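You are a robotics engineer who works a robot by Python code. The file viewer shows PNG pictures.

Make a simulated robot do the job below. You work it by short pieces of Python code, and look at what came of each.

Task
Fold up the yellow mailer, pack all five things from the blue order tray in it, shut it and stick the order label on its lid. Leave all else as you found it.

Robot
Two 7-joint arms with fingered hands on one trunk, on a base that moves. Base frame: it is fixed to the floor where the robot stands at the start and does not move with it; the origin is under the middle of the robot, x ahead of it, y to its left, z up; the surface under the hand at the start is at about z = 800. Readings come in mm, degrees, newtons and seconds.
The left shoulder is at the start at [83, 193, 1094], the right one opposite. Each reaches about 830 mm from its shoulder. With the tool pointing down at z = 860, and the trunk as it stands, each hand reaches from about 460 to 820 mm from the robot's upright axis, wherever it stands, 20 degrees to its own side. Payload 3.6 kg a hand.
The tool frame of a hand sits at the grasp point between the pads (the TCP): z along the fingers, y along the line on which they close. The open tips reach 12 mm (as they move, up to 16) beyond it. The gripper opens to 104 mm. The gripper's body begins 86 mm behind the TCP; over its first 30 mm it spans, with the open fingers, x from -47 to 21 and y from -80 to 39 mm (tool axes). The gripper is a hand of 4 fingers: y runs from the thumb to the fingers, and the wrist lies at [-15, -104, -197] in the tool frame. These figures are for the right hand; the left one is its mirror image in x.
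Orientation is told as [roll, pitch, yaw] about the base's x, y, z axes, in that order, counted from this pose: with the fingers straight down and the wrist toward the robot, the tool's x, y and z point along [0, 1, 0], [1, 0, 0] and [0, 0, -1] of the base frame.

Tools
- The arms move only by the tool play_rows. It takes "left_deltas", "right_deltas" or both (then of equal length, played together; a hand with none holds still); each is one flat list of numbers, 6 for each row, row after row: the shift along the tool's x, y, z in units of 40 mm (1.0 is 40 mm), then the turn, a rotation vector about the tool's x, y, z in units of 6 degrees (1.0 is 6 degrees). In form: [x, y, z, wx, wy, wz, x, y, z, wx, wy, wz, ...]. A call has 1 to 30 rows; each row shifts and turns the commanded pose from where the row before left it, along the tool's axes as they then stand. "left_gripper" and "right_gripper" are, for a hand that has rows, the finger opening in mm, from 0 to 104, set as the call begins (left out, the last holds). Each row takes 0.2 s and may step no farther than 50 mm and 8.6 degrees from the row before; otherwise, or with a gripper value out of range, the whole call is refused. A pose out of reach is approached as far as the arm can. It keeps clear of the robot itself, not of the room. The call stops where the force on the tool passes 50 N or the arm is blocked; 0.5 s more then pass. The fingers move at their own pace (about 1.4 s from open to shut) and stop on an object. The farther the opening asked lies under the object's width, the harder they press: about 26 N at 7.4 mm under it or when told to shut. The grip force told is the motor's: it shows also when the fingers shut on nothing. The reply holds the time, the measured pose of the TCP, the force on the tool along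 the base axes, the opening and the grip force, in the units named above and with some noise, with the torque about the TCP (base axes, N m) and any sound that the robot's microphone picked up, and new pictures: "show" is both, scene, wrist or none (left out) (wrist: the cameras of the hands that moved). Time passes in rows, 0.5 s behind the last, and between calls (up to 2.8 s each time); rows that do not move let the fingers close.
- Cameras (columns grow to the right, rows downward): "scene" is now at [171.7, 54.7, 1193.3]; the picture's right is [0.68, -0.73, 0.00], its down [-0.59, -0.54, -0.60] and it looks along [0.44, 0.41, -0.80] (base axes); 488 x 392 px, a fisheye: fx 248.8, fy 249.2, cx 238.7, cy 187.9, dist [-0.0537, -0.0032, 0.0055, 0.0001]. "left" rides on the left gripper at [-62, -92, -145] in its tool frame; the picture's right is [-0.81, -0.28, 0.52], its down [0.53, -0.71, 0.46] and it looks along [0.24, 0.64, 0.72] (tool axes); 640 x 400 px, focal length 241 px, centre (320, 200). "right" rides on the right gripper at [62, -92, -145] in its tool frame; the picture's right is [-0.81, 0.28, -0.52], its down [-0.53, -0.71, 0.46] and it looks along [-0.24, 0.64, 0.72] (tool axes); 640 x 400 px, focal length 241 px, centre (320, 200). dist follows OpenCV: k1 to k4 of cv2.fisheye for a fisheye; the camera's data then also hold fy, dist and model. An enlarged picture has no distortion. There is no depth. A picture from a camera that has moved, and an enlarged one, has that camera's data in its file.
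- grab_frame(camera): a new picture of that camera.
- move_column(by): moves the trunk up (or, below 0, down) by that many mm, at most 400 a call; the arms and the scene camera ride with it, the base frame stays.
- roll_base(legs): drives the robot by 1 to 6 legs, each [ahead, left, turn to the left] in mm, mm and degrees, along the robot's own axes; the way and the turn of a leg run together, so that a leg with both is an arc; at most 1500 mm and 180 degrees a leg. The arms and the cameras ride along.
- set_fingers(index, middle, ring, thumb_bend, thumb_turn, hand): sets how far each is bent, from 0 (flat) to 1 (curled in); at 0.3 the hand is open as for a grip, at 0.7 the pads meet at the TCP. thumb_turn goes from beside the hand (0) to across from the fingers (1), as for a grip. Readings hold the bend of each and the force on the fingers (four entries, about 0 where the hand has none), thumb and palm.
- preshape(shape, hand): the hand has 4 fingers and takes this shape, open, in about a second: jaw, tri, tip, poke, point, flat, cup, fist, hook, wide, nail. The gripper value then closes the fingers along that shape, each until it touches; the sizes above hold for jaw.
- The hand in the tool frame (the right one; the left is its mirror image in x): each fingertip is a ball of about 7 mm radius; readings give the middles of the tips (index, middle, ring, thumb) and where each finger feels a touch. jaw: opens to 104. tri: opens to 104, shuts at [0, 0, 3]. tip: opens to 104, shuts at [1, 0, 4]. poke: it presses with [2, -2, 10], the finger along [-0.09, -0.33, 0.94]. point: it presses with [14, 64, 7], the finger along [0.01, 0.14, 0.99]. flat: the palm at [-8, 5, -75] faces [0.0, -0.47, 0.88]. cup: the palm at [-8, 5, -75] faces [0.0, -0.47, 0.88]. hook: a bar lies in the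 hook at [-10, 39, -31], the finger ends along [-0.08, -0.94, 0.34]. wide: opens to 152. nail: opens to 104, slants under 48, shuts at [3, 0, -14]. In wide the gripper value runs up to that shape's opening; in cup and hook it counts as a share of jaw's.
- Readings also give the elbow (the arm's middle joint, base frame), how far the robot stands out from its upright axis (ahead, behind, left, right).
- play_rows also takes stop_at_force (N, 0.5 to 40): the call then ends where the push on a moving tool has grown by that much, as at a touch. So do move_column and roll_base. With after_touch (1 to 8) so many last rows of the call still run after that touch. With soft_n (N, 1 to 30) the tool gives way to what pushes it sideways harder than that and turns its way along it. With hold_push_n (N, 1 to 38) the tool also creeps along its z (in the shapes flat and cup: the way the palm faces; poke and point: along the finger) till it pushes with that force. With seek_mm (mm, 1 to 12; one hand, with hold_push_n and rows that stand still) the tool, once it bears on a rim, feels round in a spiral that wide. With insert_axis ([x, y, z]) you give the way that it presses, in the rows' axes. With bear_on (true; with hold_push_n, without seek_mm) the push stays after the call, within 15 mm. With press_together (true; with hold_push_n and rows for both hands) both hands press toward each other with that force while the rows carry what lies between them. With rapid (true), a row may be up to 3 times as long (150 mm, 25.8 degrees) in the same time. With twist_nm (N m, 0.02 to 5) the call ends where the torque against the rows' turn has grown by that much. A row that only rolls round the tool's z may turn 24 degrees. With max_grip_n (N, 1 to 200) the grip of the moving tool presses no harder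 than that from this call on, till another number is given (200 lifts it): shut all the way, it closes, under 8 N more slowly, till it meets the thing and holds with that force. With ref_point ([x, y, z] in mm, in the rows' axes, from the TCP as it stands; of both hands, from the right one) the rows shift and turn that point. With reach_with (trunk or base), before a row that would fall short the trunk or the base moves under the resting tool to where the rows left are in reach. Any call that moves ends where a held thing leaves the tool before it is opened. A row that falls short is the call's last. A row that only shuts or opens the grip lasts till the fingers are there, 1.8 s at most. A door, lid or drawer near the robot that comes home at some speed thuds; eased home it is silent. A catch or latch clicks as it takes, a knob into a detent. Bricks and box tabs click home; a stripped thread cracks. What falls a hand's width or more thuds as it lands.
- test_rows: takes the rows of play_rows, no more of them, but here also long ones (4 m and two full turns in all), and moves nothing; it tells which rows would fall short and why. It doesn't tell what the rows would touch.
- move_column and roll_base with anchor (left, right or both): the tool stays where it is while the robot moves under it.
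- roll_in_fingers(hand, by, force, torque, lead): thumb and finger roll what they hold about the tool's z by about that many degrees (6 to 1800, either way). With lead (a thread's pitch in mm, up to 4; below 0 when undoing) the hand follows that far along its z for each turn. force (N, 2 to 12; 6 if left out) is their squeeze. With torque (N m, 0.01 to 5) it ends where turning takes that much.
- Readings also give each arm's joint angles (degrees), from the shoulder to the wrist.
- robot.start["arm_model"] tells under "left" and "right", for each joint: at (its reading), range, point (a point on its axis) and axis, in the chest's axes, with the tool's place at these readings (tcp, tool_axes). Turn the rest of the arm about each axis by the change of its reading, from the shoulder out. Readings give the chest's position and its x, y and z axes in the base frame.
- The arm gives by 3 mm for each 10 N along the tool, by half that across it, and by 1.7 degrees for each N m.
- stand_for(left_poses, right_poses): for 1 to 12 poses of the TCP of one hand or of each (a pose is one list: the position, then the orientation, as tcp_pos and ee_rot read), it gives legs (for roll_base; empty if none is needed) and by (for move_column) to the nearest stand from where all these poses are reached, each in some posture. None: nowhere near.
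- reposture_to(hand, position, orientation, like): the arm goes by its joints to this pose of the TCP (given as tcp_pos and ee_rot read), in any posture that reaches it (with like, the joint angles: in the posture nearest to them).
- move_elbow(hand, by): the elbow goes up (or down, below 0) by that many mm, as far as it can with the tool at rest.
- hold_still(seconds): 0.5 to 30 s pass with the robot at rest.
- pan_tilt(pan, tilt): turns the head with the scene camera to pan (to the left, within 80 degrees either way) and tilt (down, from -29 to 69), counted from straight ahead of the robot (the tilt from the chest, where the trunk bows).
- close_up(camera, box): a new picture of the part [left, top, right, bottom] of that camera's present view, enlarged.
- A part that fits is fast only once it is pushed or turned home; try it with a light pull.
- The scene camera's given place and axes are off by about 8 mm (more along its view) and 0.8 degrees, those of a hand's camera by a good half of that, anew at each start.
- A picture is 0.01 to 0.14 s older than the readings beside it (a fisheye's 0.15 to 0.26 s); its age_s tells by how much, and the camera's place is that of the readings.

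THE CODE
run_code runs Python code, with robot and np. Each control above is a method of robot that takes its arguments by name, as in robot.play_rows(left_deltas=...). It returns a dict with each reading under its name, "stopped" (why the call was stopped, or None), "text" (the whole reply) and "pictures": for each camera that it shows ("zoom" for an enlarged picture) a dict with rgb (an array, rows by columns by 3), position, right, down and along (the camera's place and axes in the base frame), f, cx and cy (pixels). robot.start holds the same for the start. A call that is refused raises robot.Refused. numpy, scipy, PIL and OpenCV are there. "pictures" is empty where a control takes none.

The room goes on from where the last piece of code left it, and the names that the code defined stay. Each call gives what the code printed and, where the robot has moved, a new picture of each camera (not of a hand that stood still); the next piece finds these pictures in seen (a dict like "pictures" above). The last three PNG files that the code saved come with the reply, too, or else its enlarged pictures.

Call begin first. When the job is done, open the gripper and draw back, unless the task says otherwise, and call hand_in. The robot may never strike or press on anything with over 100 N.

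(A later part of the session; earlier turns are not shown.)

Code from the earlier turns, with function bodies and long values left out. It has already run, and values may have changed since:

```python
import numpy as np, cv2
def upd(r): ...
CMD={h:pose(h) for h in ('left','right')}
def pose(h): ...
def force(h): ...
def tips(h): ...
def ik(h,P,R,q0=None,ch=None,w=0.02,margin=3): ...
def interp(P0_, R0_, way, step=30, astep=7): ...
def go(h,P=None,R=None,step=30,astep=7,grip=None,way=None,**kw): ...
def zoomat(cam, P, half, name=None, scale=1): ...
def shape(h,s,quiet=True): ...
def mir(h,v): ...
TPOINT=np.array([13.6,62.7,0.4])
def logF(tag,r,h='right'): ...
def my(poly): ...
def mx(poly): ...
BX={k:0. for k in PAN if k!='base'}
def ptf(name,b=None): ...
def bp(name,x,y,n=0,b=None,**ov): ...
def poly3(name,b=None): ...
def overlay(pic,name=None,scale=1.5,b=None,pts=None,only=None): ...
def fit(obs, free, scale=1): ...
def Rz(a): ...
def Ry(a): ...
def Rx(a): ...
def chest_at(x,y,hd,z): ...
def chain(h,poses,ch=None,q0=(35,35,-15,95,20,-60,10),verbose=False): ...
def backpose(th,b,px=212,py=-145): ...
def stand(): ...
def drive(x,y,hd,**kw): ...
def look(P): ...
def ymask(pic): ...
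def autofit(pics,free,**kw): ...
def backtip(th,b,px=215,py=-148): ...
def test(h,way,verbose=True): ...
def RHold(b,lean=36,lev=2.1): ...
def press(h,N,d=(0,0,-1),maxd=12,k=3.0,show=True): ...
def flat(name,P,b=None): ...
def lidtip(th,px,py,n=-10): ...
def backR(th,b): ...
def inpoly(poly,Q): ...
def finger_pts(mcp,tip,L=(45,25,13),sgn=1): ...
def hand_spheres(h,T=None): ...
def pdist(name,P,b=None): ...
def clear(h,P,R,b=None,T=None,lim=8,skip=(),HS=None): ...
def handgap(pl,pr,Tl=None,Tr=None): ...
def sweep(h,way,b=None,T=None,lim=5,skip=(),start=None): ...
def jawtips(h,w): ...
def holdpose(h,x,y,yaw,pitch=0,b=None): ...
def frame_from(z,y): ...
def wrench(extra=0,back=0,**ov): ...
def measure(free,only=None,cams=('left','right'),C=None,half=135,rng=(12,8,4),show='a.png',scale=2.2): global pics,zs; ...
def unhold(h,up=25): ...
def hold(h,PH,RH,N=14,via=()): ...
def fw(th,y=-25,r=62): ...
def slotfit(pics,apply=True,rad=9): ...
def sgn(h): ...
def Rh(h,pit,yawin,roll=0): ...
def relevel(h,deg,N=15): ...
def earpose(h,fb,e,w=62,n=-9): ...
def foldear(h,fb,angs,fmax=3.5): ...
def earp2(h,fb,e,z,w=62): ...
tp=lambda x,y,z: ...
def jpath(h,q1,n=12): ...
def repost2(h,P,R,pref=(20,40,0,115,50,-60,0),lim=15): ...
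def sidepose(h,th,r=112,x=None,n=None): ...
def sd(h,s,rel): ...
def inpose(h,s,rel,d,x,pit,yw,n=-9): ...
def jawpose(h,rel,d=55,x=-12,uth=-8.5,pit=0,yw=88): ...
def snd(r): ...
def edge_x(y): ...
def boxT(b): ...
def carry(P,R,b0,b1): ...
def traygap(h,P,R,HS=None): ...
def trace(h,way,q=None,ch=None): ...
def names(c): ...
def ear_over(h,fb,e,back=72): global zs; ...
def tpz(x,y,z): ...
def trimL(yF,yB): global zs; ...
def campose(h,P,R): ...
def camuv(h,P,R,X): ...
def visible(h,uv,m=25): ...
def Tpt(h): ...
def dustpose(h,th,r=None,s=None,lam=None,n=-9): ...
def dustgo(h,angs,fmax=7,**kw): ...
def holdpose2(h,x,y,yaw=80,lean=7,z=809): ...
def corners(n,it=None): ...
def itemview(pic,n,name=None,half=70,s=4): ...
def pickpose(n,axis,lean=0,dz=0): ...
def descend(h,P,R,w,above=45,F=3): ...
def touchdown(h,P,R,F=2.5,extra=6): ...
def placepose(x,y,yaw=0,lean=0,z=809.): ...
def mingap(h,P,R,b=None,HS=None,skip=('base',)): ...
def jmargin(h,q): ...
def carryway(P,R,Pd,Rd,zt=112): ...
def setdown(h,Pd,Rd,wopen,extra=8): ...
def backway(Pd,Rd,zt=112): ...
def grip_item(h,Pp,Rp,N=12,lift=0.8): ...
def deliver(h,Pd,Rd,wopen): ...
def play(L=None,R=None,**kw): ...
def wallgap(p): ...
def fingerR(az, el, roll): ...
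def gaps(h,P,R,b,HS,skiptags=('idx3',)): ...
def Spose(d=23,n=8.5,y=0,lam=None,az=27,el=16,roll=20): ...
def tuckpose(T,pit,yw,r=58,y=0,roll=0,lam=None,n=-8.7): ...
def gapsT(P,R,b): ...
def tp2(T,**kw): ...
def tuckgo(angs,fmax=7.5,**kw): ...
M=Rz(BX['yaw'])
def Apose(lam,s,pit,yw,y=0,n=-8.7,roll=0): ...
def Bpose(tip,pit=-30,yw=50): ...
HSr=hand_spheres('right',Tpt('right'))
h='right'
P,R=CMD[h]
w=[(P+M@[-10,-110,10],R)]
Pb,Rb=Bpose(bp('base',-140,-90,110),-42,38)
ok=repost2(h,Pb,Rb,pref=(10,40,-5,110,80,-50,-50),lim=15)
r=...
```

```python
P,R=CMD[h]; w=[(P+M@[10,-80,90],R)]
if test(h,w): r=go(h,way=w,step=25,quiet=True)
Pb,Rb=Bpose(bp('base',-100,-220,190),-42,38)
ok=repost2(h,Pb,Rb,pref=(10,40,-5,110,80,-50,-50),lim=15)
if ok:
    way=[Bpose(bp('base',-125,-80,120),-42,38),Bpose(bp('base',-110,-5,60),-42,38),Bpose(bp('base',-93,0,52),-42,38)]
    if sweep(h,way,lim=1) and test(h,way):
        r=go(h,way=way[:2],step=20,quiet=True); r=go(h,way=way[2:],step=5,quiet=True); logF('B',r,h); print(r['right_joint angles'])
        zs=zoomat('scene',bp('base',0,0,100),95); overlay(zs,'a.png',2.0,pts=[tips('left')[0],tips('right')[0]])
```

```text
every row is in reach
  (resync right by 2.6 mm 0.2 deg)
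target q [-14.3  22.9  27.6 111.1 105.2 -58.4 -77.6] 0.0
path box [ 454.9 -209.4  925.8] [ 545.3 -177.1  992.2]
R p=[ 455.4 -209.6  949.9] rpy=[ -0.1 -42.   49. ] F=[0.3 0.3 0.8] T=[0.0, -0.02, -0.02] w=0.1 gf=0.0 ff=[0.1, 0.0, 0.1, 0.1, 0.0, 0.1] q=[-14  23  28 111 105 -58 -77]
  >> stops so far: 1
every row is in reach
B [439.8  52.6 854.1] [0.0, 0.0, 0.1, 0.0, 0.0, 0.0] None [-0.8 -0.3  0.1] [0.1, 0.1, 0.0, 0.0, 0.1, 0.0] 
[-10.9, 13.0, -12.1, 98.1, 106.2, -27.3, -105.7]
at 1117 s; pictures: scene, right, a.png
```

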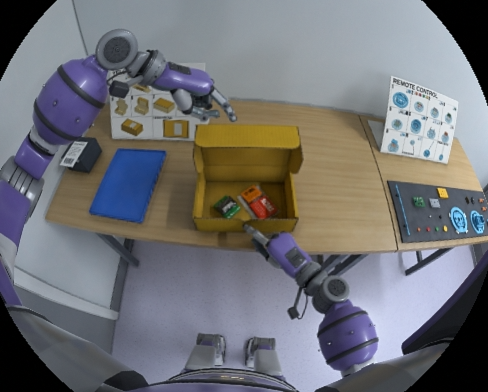

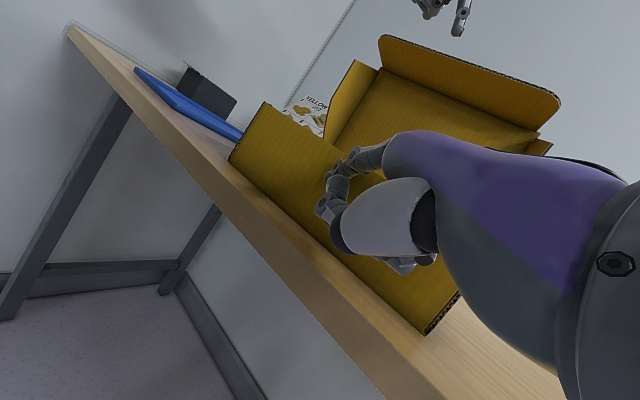

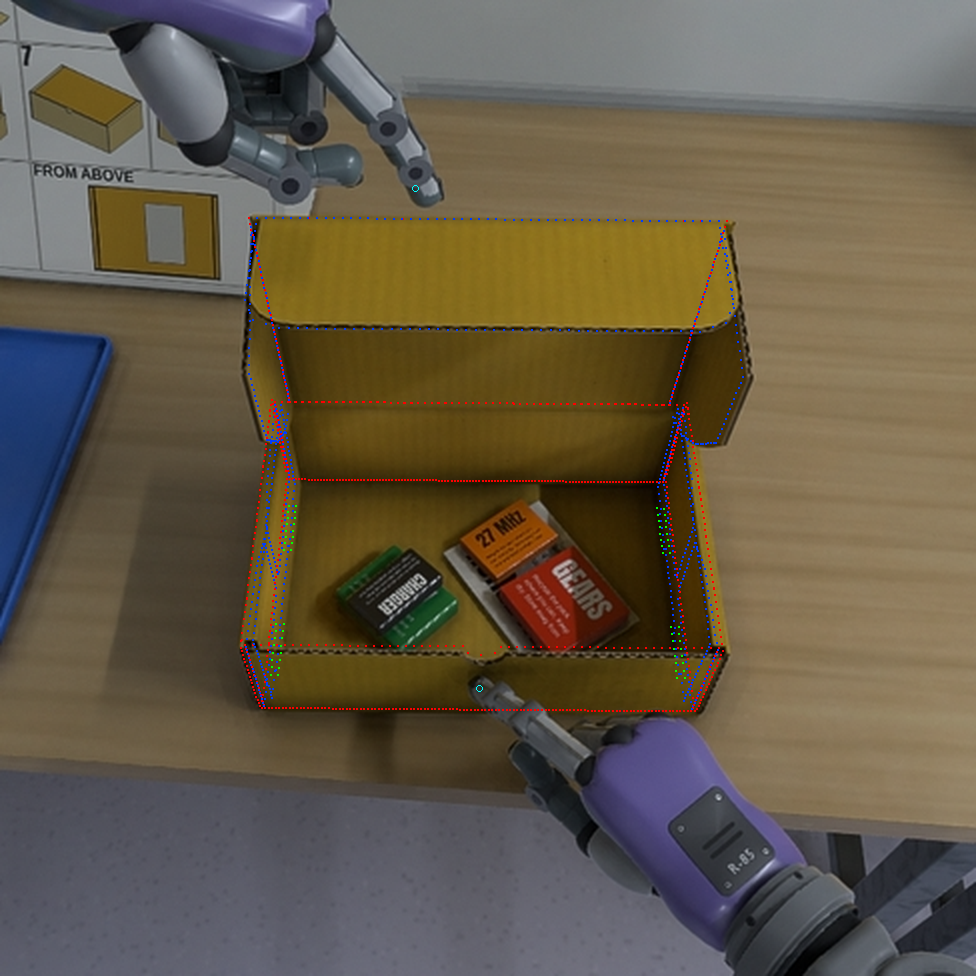

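```python
h='left'
def Ap(lam,s=None,**kw):
    s=np.interp(lam,[6,25,45,58],[142,138,120,90]) if s is None else s
    return Apose(lam,s,np.interp(lam,[6,45,62],[5,5,0]),np.interp(lam,[6,45,62],[68,76,78]),**kw)
Pa,Ra=Ap(3.8,142)
way=[(Pa+[0,0,40],Ra),(Pa,Ra)]
def lidgo(lams,fmax=7,**kw):
    for l in lams:
        r=go('left',way=[Ap(l,**kw)],step=5,quiet=True); print(l,np.round(flat('base',tips('left')[0])),r['left_finger forces'][0],force('left'),'| B',r['right_finger forces'][0],force('right'))
        if r['stopped'] or max(r['left_finger forces'])>fmax or max(r['right_finger forces'])>12: print('halt'); return False
    return True
if sweep(h,way,lim=1.5) and test(h,way+[Ap(l) for l in (20,40,58)]):
    go(h,way=way[:1],step=15,quiet=True); go(h,way=way[1:],step=7,quiet=True)
    ok=lidgo([9,15,22,29,36])
    BX['lid']=34
    measure(['cx','cy','yaw','lid','T'],half=100,show='a.png',rng=(14,6,3),scale=2.0); overlay(pics['left'],'b.png',1.5)
    z_=zoomat('scene',bp('base',40,-117,90),22,'c.png',1.5)
```

```text
every row is in reach
  (resync left by 2.8 mm 0.1 deg)
9 [ 70.   1. 222.] 0.3 [-0.5  0.4 -0.3] | B 0.0 [0.7 0.2 0.5]
15 [ 54.   2. 220.] 0.8 [ 0.6 -0.1  0.4] | B 0.0 [ 0.   0.  -0.3]
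22 [ 39.   2. 213.] 1.5 [2.  0.3 0.9] | B 0.2 [-0.6 -0.6 -0.3]
29 [ 28.  -1. 203.] 3.8 [3.1 1.7 2.7] | B 0.9 [-1.4 -0.4  0.5]
36 [ 12.   4. 190.] 2.2 [1.3 0.2 1.5] | B 1.2 [-1.3  0.2 -0.3]
{'cx': 529.7, 'cy': 69.3, 'yaw': 10.8, 'lid': 33.6, 'T': 84.9} n 354 med 1.18
at 1126 s; pictures: scene, right, left, a.png, b.png, c.png
```

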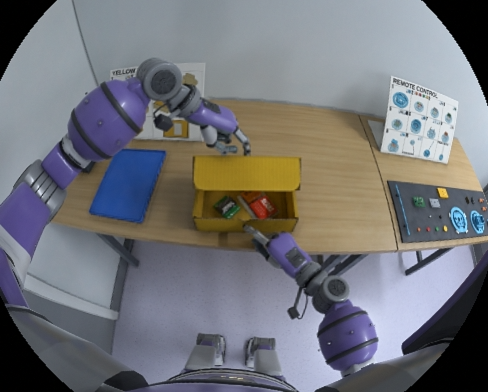

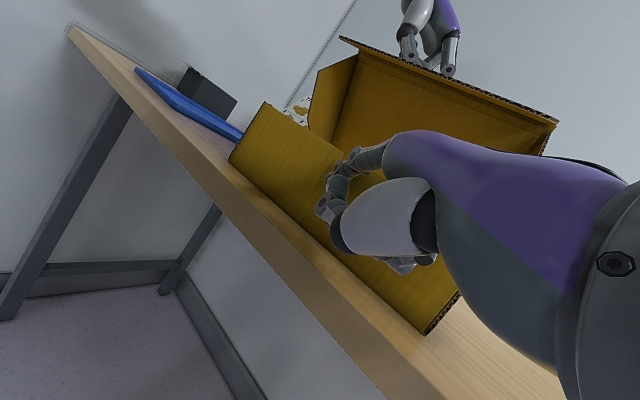

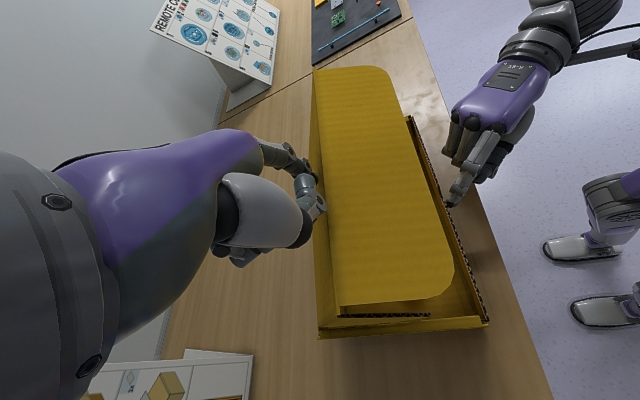

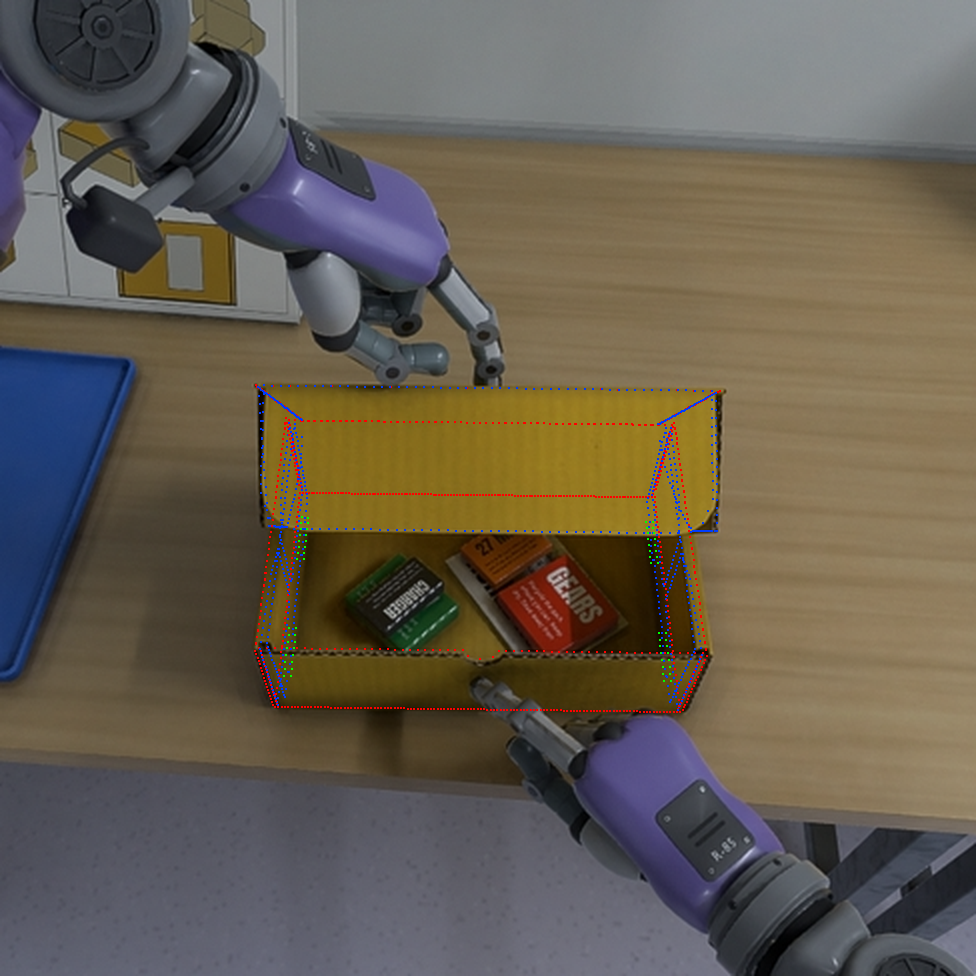

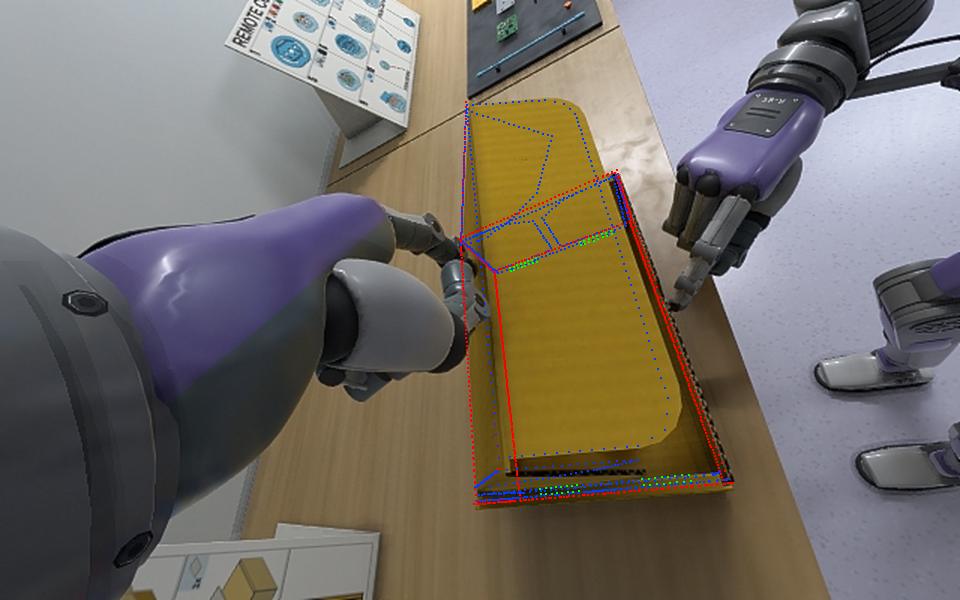

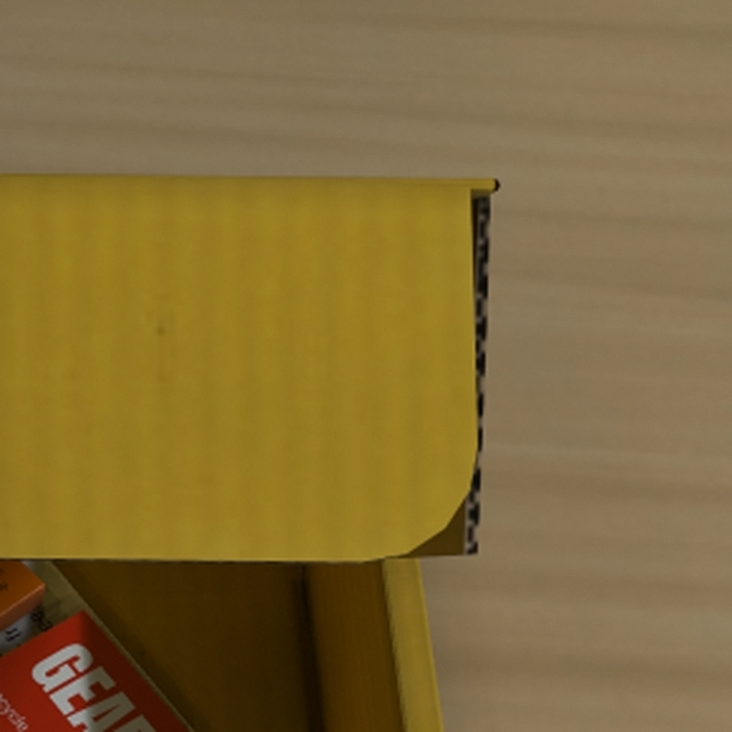

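```python
BX['dR']=88
for l in (45,55,58): print(l,gaps('right',*pose('right'),dict(BX,lid=l),HSr))
ok=lidgo([42,47,52,56],n=-6.5)
BX['lid']=55
measure(['cx','cy','yaw','lid','T'],half=100,show='a.png',rng=(14,6,3),scale=2.0); overlay(pics['left'],'b.png',1.5); overlay(pics['right'],'c.png',1.5)
print(flat('lid',tips('left')[0]))
```

```text
45 (8, 'F/idx2')
55 (8, 'F/idx2')
58 (8, 'F/idx2')
42 [  6.   1. 177.] 1.9 [0.8 1.  2.3] | B 0.2 [-0.  -0.4 -0.2]
47 [  3.  -1. 166.] 2.4 [ 1.7 -0.6  2.2] | B 0.4 [-0.6 -0.1 -0.1]
52 [  6.   2. 151.] 2.4 [1.2 0.4 1.9] | B 0.5 [-0.2 -0.8 -0.4]
56 [  8.  -0. 140.] 2.6 [1.1 0.4 2.8] | B 0.2 [-0.3 -0.6 -0.6]
{'cx': 529.4, 'cy': 68.4, 'yaw': 10.6, 'lid': 54.2, 'T': 81.7} n 332 med 0.79
[255.2   0.6  -6.2]
at 1131 s; pictures: scene, right, left, a.png, b.png, c.png
```

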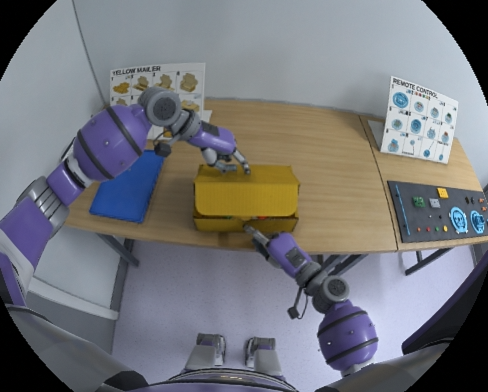

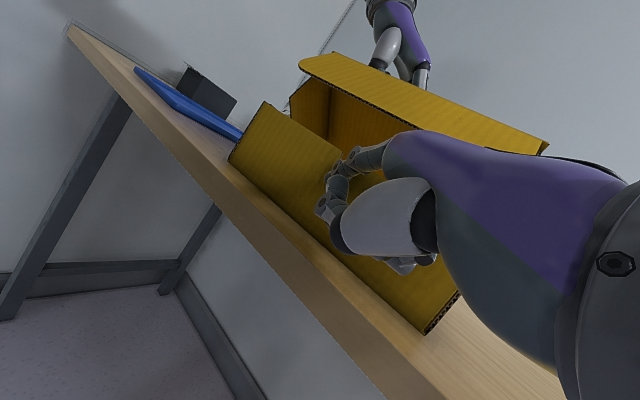

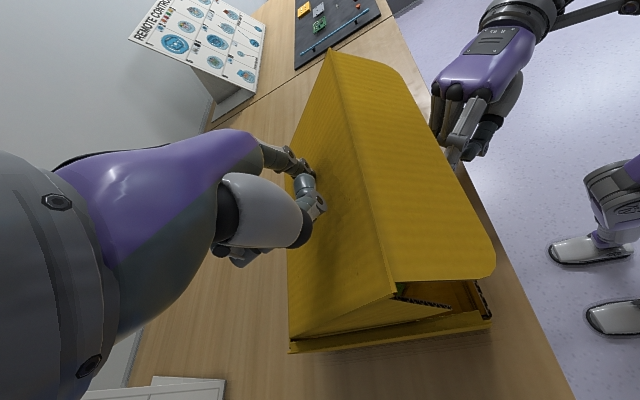

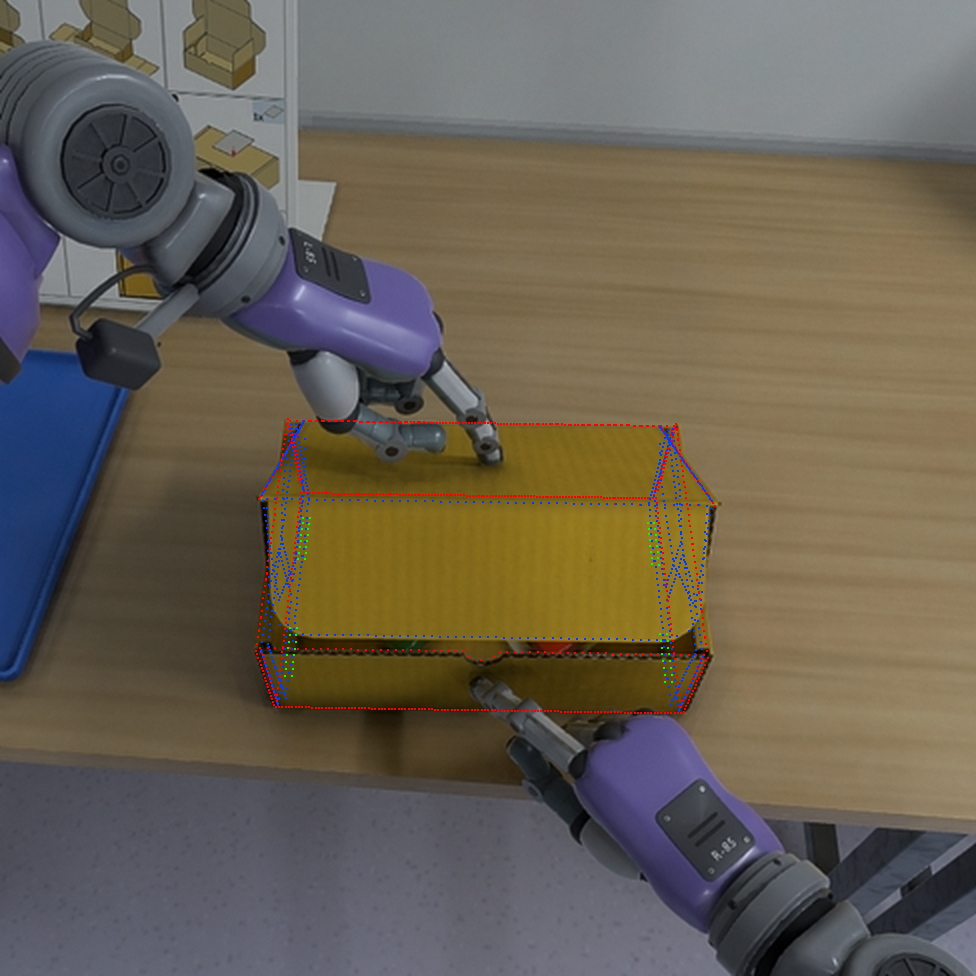

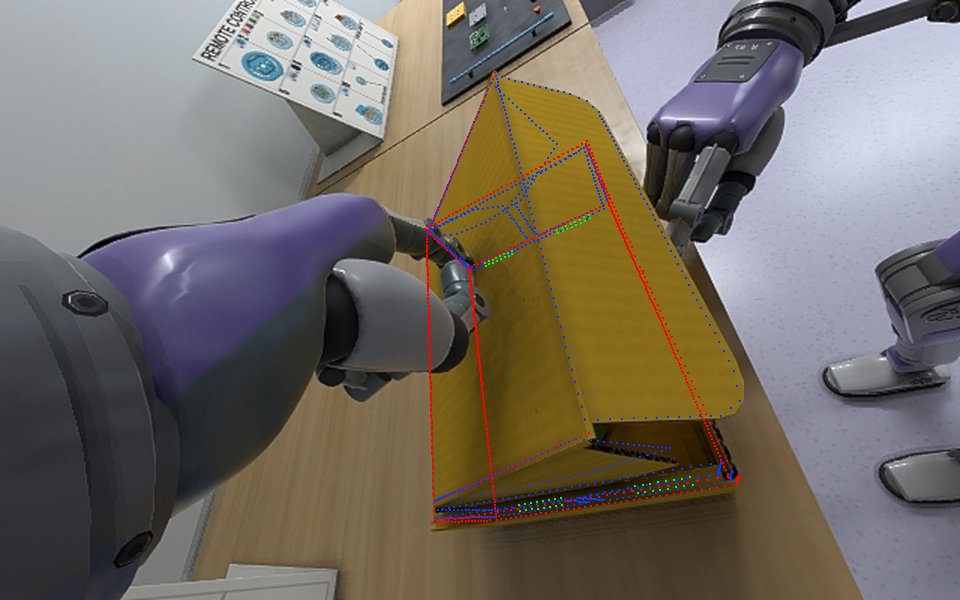

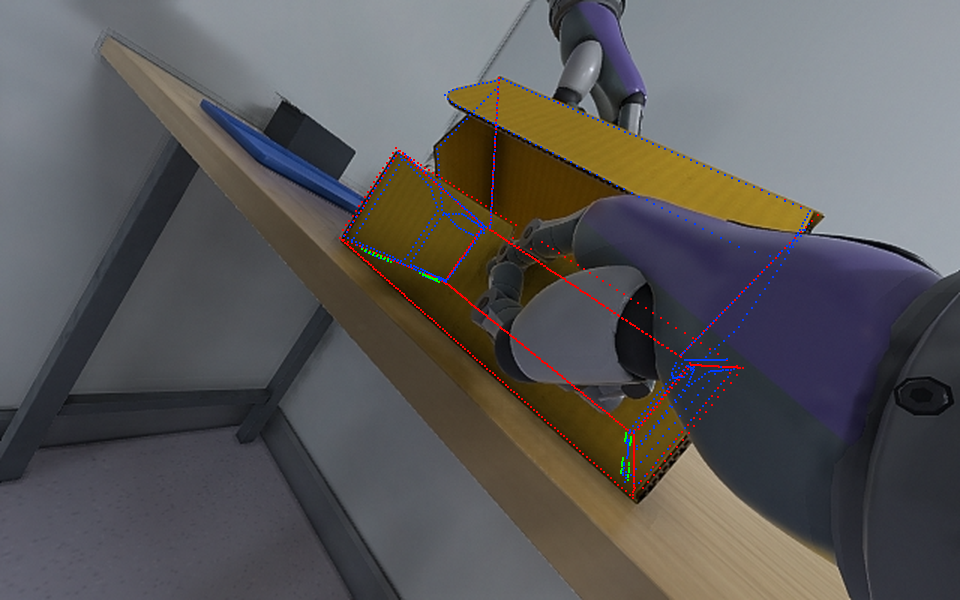

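```python
print(BX)
print(pose('left'),pose('right'))
```

```text
{'F': 90.0, 'B': 90, 'eFL': 90, 'eFR': 90, 'eBL': 90, 'eBR': 90, 'lid': 54.15748607011147, 'dL': 91.49048076763411, 'dR': 88, 'T': 81.71496238492722, 'sL': 90, 'sR': 90, 'pL': 90.0, 'pR': 90.0, 'iL': 90.0, 'iR': 90.0, 'cx': 529.3534415200045, 'cy': 68.40900065183101, 'yaw': 10.563632048144045, 'z': 802.3, 'roll': 0.0, 'pitch': 0.0}
(array([524.9, 133.7, 944.4]), array([[ 0.9,  0.4, -0. ],
       [ 0.4, -0.9,  0. ],
       [ 0. , -0. , -1. ]])) (array([419.1,   7.7, 812.2]), array([[-0.8,  0.5,  0.4],
       [ 0.7,  0.6,  0.5],
       [ 0. ,  0.7, -0.7]]))
at 1131 s; pictures: none, as the robot has not moved
```

```python
measure(['cx','cy','yaw','lid','T'],half=100,show='a.png',rng=(14,6,3),scale=2.2)
print(BX)
from PIL import Image
Image.fromarray(pics['left']['rgb']).save('b.png')
Image.fromarray(pics['right']['rgb']).save('c.png')
print(TPOINT, flat('base',tips('right')[0]), flat('base',tips('left')[0]))
```

```text
{'cx': 529.4, 'cy': 68.4, 'yaw': 10.5, 'lid': 54.2, 'T': 81.7} n 332 med 0.77
{'F': 90.0, 'B': 90, 'eFL': 90, 'eFR': 90, 'eBL': 90, 'eBR': 90, 'lid': 54.15311901590938, 'dL': 91.49048076763411, 'dR': 88, 'T': 81.7020339278883, 'sL': 90, 'sR': 90, 'pL': 90.0, 'pR': 90.0, 'iL': 90.0, 'iR': 90.0, 'cx': 529.4159759824615, 'cy': 68.39088039117827, 'yaw': 10.52638148350512, 'z': 802.3, 'roll': 0.0, 'pitch': 0.0}
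[13.6 62.7  0.4] [-92.    0.   51.4] [  8.7   0.6 139.7]
at 1131 s; pictures: a.png, b.png, c.png
```

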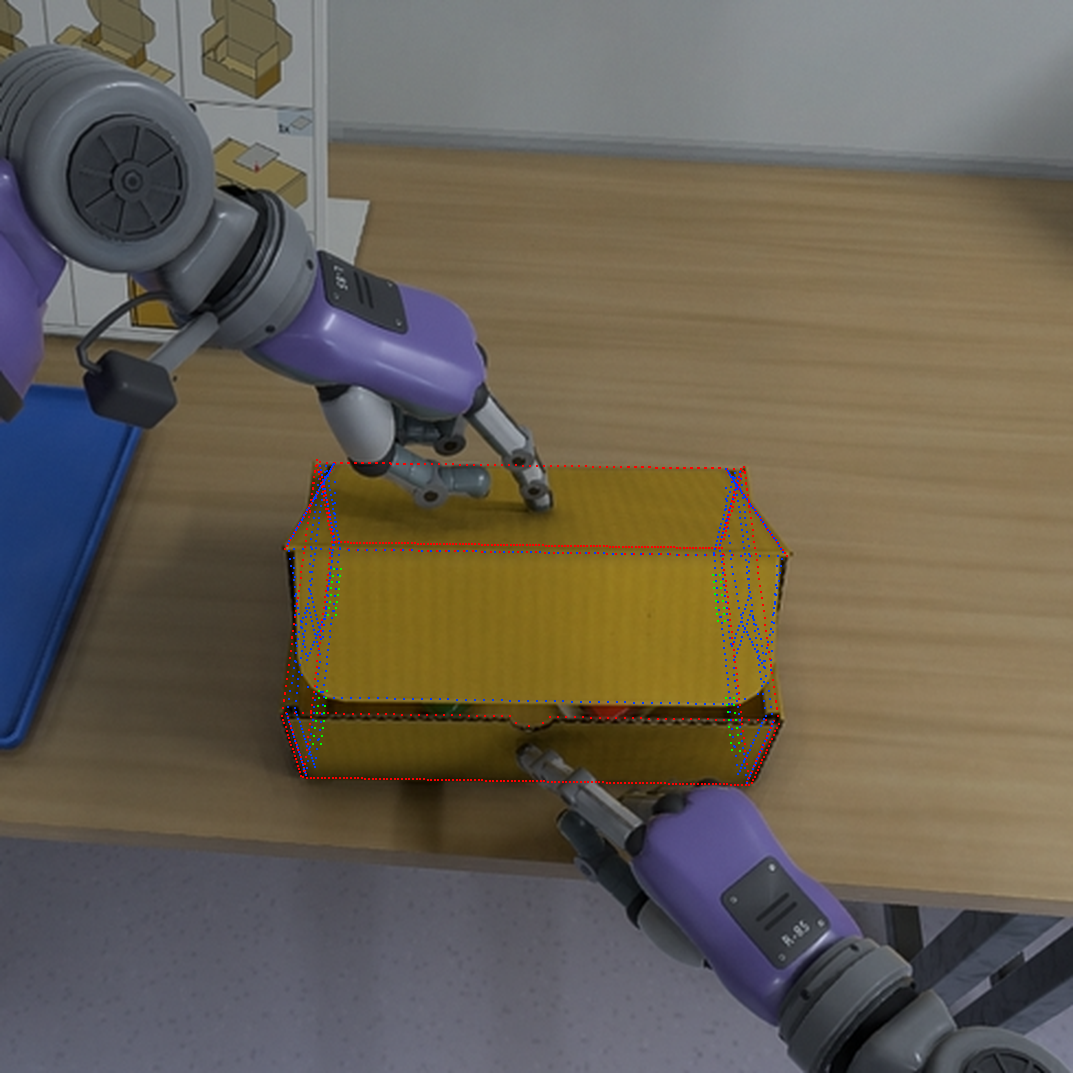

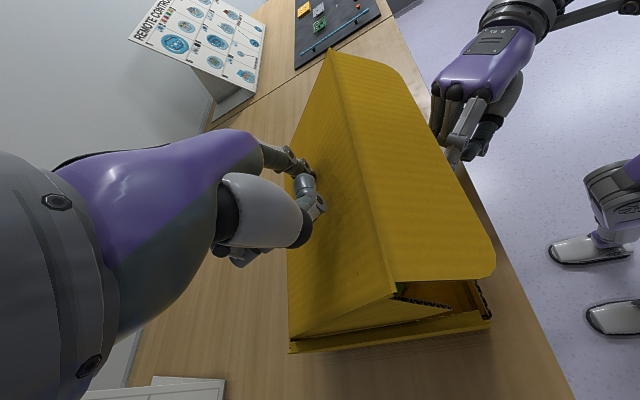

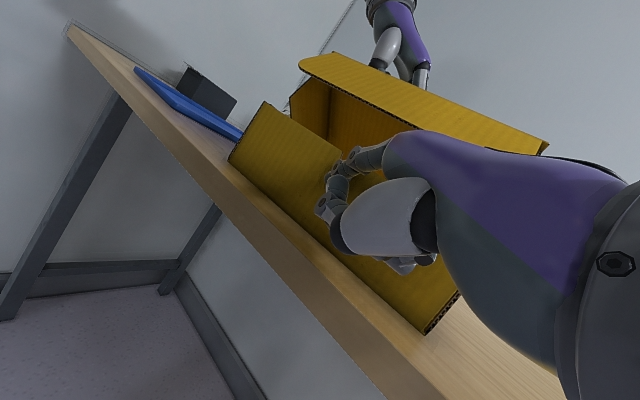

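```python
def Bt(lam,T,s=53,n=-8.7,pit=-42,yw=38,y=0): return Bpose(bp('T',318.5+s,y,n,lid=lam,T=T),pit,yw)
for lam,T in [(54,82),(56,82),(58,82),(58,95),(58,106),(62,106),(66,106),(68,106),(70,104),(72,102)]:
    b=dict(BX,lid=lam,T=T)
    tip=flat('base',bp('T',389,0,0,b=b)); 
    for s in (53,45):
        P,R=Bt(lam,T,s=s)
        print(lam,T,s,'tucktip',np.round(tip),'finger',np.round(flat('base',P+R@TPOINT)),gaps('right',P,R,b,HSr))
way=[Bpose(bp('base',-122,0,60),-42,38),Bpose(bp('base',-122,0,115),-42,38),Bt(54,82,n=-16)]
print(trace('right',way))
```

```text
54 82 53 tucktip [-95.   0. 121.] finger [-89.   0. 140.] (12, 'T/idx2')
54 82 45 tucktip [-95.   0. 121.] finger [-83.   0. 146.] (12, 'T/idx2')
56 82 53 tucktip [-96.   0. 115.] finger [-91.   0. 134.] (12, 'T/idx2')
56 82 45 tucktip [-96.   0. 115.] finger [-86.   0. 140.] (12, 'T/idx2')
58 82 53 tucktip [-97.   0. 109.] finger [-93.   0. 128.] (11, 'T/idx2')
58 82 45 tucktip [-97.   0. 109.] finger [-88.   0. 134.] (11, 'T/idx2')
58 95 53 tucktip [-84.   0. 100.] finger [-84.   0. 120.] (10, 'T/idx2')
58 95 45 tucktip [-84.   0. 100.] finger [-80.   0. 127.] (10, 'T/idx2')
58 106 53 tucktip [-72.   0.  95.] finger [-75.   0. 114.] (9, 'T/idx2')
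58 106 45 tucktip [-72.   0.  95.] finger [-73.   0. 122.] (9, 'T/idx2')
62 106 53 tucktip [-72.  -0.  84.] finger [-77.   0. 103.] (8, 'T/idx2')
62 106 45 tucktip [-72.  -0.  84.] finger [-75.  -0. 111.] (8, 'T/idx2')
66 106 53 tucktip [-72.   0.  74.] finger [-78.   0.  92.] (8, 'T/idx2')
66 106 45 tucktip [-72.   0.  74.] finger [-77.   0. 100.] (8, 'T/idx2')
68 106 53 tucktip [-72.   0.  68.] finger [-79.   0.  87.] (7, 'T/idx2')
68 106 45 tucktip [-72.   0.  68.] finger [-78.   0.  95.] (7, 'T/idx2')
70 104 53 tucktip [-74.   0.  63.] finger [-81.   0.  82.] (6, 'F/idx2')
70 104 45 tucktip [-74.   0.  63.] finger [-80.   0.  90.] (7, 'T/idx2')
72 102 53 tucktip [-76.   0.  58.] finger [-82.   0.  76.] (3, 'F/idx2')
72 102 45 tucktip [-76.   0.  58.] finger [-82.   0.  84.] (7, 'T/idx2')
[389.   2. 821.] [ -17.   13.  -11.  103.  107.  -27. -108.] 0.0 0.0
[389.   2. 876.] [-20.  18. -12. 116.  90. -22. -86.] 0.0 0.0
[416.   7. 906.] [-16.  14.  -9. 120.  75. -28. -69.] 0.0 0.0
[-16.1  14.4  -9.3 120.2  74.5 -28.  -69.1]
at 1131 s; pictures: none, as the robot has not moved
```

```python
r=go('right',way=way,step=15,quiet=True); logF('at',r,'right'); print(r['left_finger forces'],force('left'))
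for T in (82,88,94):
    r=go('right',way=[Bt(54.5,T,s=50)],step=4,quiet=True); print(T,np.round(flat('base',tips('right')[0])),r['right_finger forces'],force('right'),'| A',r['left_finger forces'],force('left'))
measure(['cx','cy','yaw','lid','T'],half=100,show='a.png',rng=(14,6,3),scale=2.2)
Image.fromarray(pics['left']['rgb']).save('b.png')
Image.fromarray(pics['right']['rgb']).save('c.png')
```

```text
at [437.   51.4 947.5] [0.0, 0.1, 0.0, 0.2, 0.0, 0.1] None [-0.6 -0.  -0.6] [2.0, 0.0, 0.0, 0.0, 0.0, 0.0] 
[2.0, 0.0, 0.0, 0.0, 0.0, 0.0] [1.3 0.5 1.2]
82 [-89.  -1. 140.] [0.0, 0.0, 0.0, 0.1, 0.0, 0.1] [-1.1  1.6  0. ] | A [1.5, 0.0, 0.0, 0.0, 0.0, 0.1] [0.5 0.8 0.2]
88 [-84.  -0. 138.] [1.1, 0.0, 0.0, 0.0, 0.0, 0.0] [-1.1 -0.6  0.6] | A [0.7, 0.1, 0.0, 0.0, 0.1, 0.1] [0.6 0.6 1. ]
94 [-81.  -0. 135.] [1.7, 0.0, 0.1, 0.0, 0.0, 0.0] [-1.8 -0.   2. ] | A [0.7, 0.1, 0.1, 0.0, 0.1, 0.0] [ 0.6 -0.1  0.1]
{'cx': 529.7, 'cy': 68.8, 'yaw': 11.0, 'lid': 55.4, 'T': 92.2} n 293 med 1.09
at 1136 s; pictures: scene, right, left, a.png, b.png, c.png
```

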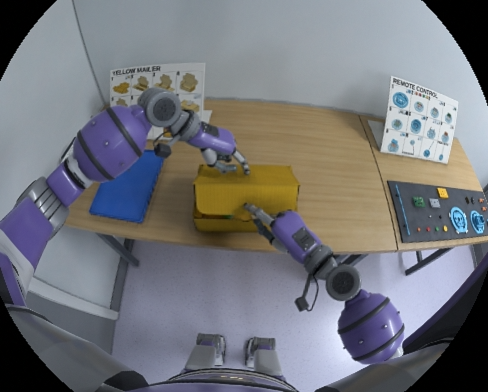

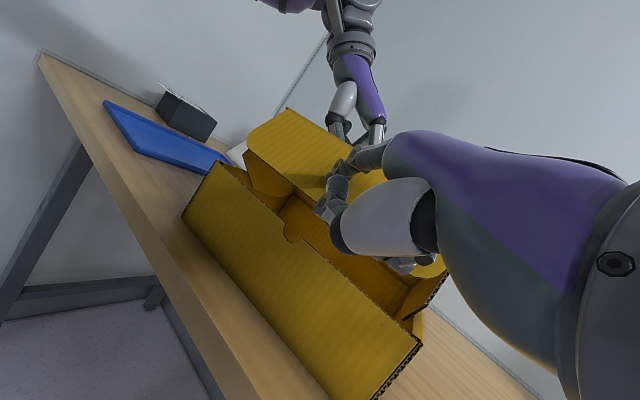

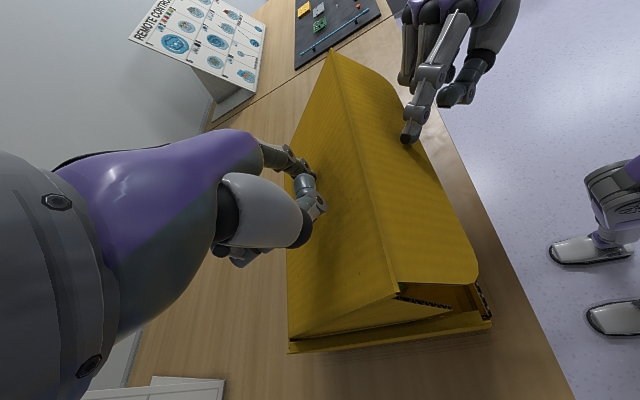

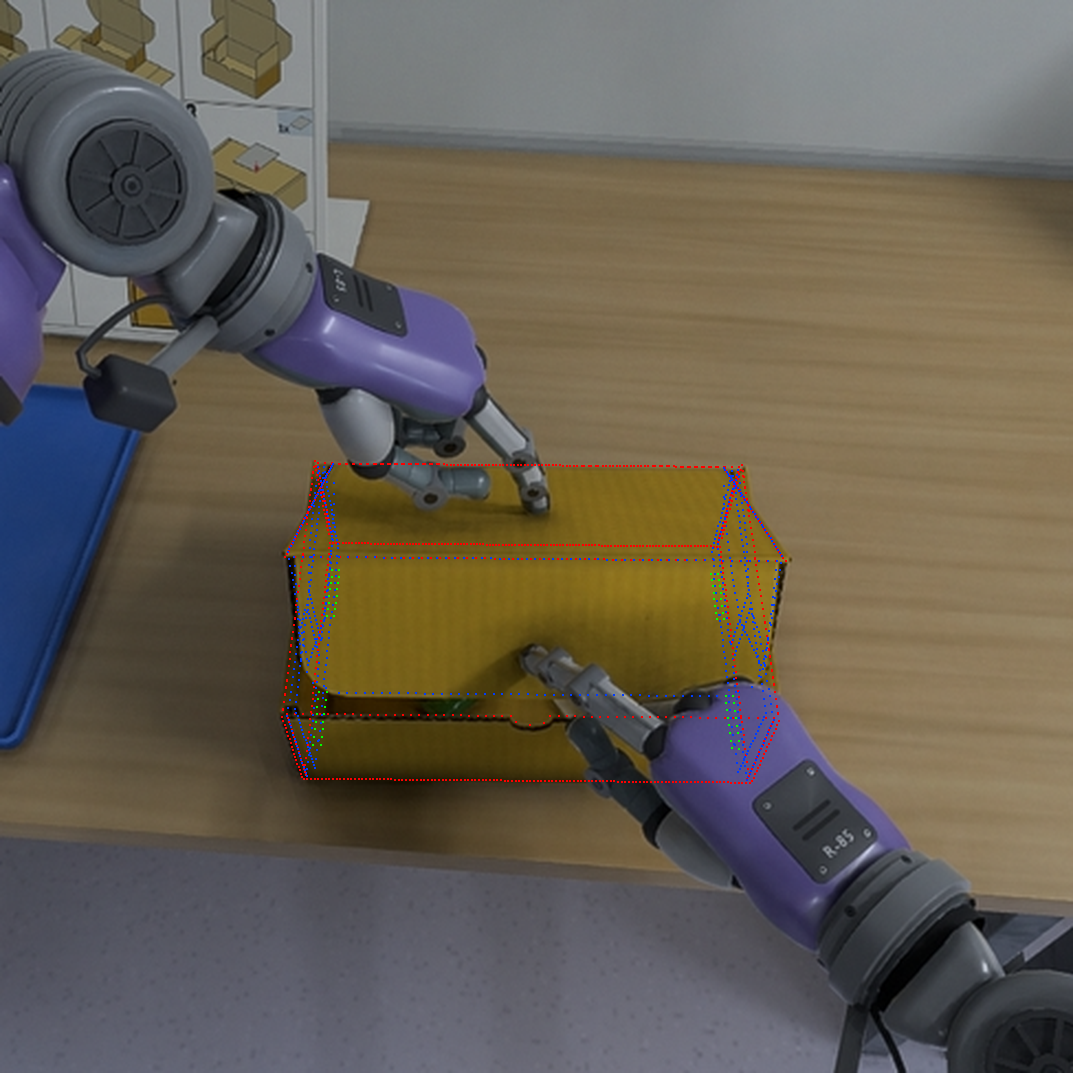

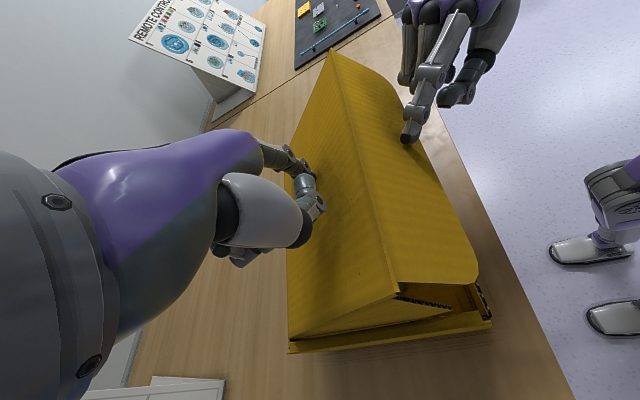

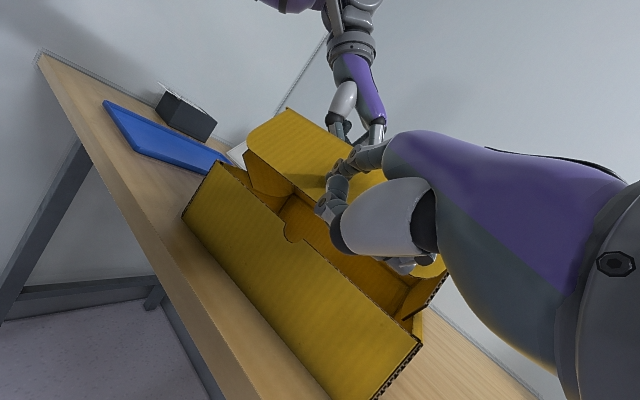

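```python
def both(lam,T,sB=50,lead=2.0,sA=90,nA=-6.5,n=3,**kw):
    a=Ap(lam+lead,s=sA,n=nA); b=Bt(lam,T,s=sB,**kw)
    La=interp(*CMD['left'],[a],100,100); 
    L=[(CMD['left'][0]+(a[0]-CMD['left'][0])*(i+1)/n, a[1]) for i in range(n)]
    R=[(CMD['right'][0]+(b[0]-CMD['right'][0])*(i+1)/n, b[1]) for i in range(n)]
    r=play(L=L,R=R)
    print(lam,T,'B',np.round(flat('base',tips('right')[0])),r['right_finger forces'],force('right'),'| A',np.round(flat('base',tips('left')[0])),r['left_finger forces'],force('left'))
    return r
both(58,98); both(60,103)
measure(['cx','cy','yaw','lid','T'],half=100,show='a.png',rng=(14,6,3),scale=2.2)
```

```text
L p=[525.  134.3 934.5] rpy=[  0.3   0.4 -66.4] F=[-0.8 -0.4  1.5] T=[-0.08, -0.02, 0.03] w=96.0 gf=0.0 ff=[1.3, 0.0, 0.0, 0.0, 0.1, 0.1] q=[ 55  35 -52  95  72 -66 -32]
R p=[429.7   9.8 881.4] rpy=[  0.  -42.4  49.3] F=[-1.5 -1.   1.4] T=[0.08, -0.12, 0.08] w=95.9 gf=0.0 ff=[2.0, 0.1, 0.1, 0.1, 0.0, 0.0] q=[ -8  28 -23 113  88 -12 -73]
  >> left_touch: [[-18.7, 67.4, 4.9], -, -, -]
  >> right_touch: [[11.1, 69.1, 5.8], -, -, -]
  >> left joints allow a turn about the tool's z of: [150.0, -120.0]
  >> right joints allow a turn about the tool's z of: [20.0, -280.0]
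  >> stops so far: 1
58 98 B [-83.   1. 121.] [2.0, 0.1, 0.1, 0.1, 0.0, 0.0] [-1.5 -1.   1.4] | A [  8.   2. 132.] [1.3, 0.0, 0.0, 0.0, 0.1, 0.1] [-0.8 -0.4  1.5]
L p=[522.6 133.5 932.1] rpy=[  0.1  -0.3 -66.8] F=[1.1 0.6 0.4] T=[-0.11, -0.01, 0.06] w=0.1 gf=0.0 ff=[1.4, 0.1, 0.0, 0.0, 0.0, 0.1] q=[ 54  35 -52  94  73 -66 -34]
R p=[433.5   9.3 874.3] rpy=[  0.  -42.4  49.3] F=[-3.  -0.7  0. ] T=[0.09, -0.08, 0.09] w=0.0 gf=0.1 ff=[2.5, 0.0, 0.1, 0.0, 0.0, 0.1] q=[ -8  27 -22 111  92 -13 -79]
  >> left_touch: [[-16.3, 63.8, 7.0], -, -, -]
  >> right_touch: [[11.2, 70.5, 4.9], -, -, -]
  >> left joints allow a turn about the tool's z of: [150.0, -120.0]
  >> right joints allow a turn about the tool's z of: [20.0, -280.0]
  >> stops so far: 1
60 103 B [-77.  -0. 115.] [2.5, 0.0, 0.1, 0.0, 0.0, 0.1] [-3.  -0.7  0. ] | A [  6.   0. 130.] [1.4, 0.1, 0.0, 0.0, 0.0, 0.1] [1.1 0.6 0.4]
{'cx': 529.5, 'cy': 68.9, 'yaw': 10.6, 'lid': 60.6, 'T': 99.2} n 305 med 1.23
at 1139 s; pictures: scene, right, left, a.png
```

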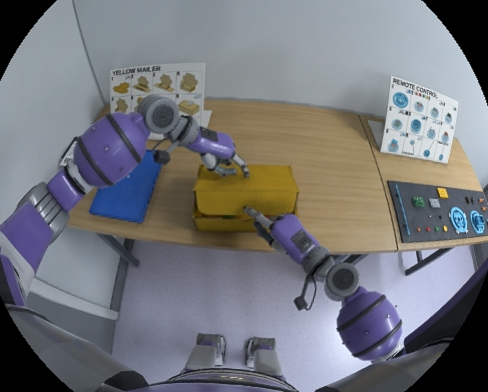

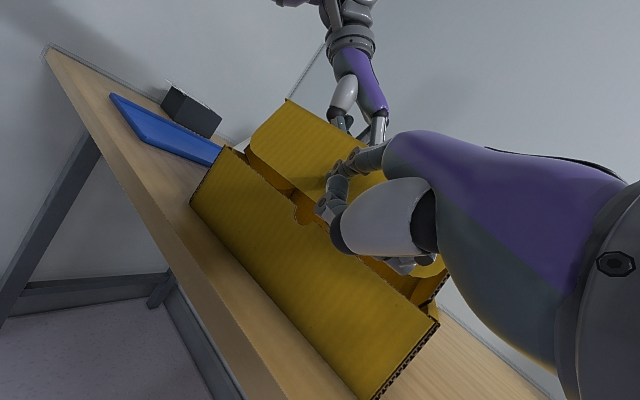

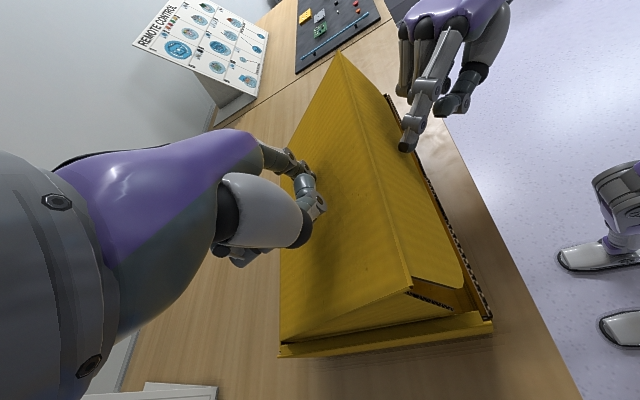

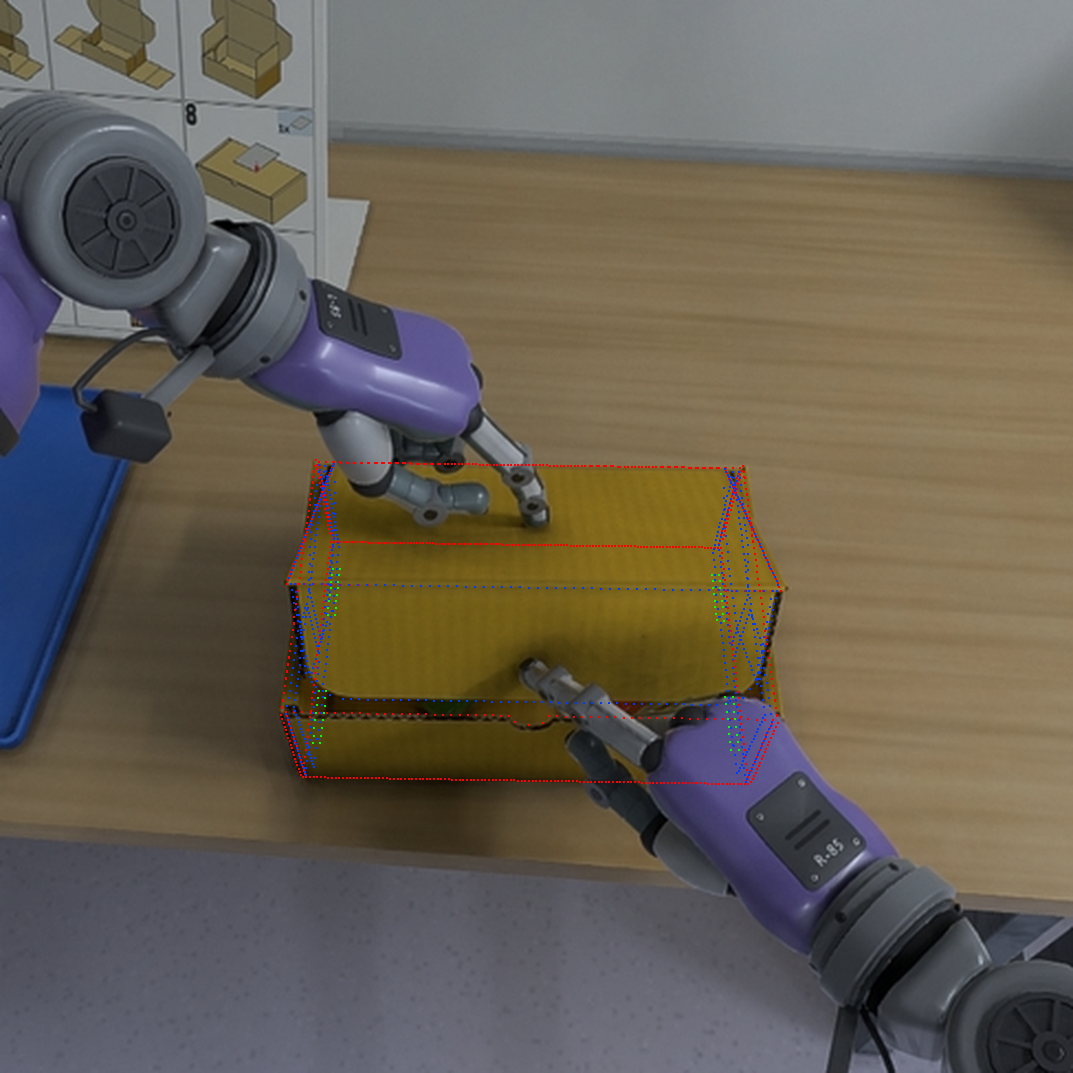

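```python
def both(lam,T,sB=50,lead=2.0,sA=90,nA=-6.5,n=3,**kw):
    a=Ap(lam+lead,s=sA,n=nA); b=Bt(lam,T,s=sB,**kw)
    L=[(CMD['left'][0]+(a[0]-CMD['left'][0])*(i+1)/n, a[1]) for i in range(n)]
    R=[(CMD['right'][0]+(b[0]-CMD['right'][0])*(i+1)/n, b[1]) for i in range(n)]
    r=play(L=L,R=R,quiet=True)
    print(lam,T,'B',np.round(flat('base',tips('right')[0])),r['right_finger forces'],force('right'),'| A',np.round(flat('base',tips('left')[0])),r['left_finger forces'],force('left'))
    return r
both(61.5,108); both(63,109)
measure(['cx','cy','yaw','lid','T'],half=100,show='a.png',rng=(14,6,3),scale=2.2)
print(flat('base',bp('T',389,0,0)))
zoomat('left',bp('base',-75,60,85),70,'b.png',3)
```

```text
61.5 108 B [-77.   0. 105.] [2.6, 0.1, 0.0, 0.1, 0.0, 0.0] [-2.7 -0.3  0.3] | A [  6.   0. 128.] [1.7, 0.0, 0.0, 0.1, 0.1, 0.1] [ 1.6 -0.1  1.5]
63 109 B [-77.   1. 102.] [2.1, 0.1, 0.0, 0.1, 0.0, 0.1] [-1.7 -0.6 -0.6] | A [  5.   0. 126.] [3.0, 0.0, 0.1, 0.0, 0.0, 0.0] [1.5 0.3 2.2]
{'cx': 531.3, 'cy': 69.2, 'yaw': 10.3, 'lid': 63.9, 'T': 99.4} n 297 med 1.15
[-80.2   0.   81.3]
at 1142 s; pictures: scene, right, left, a.png, b.png
```

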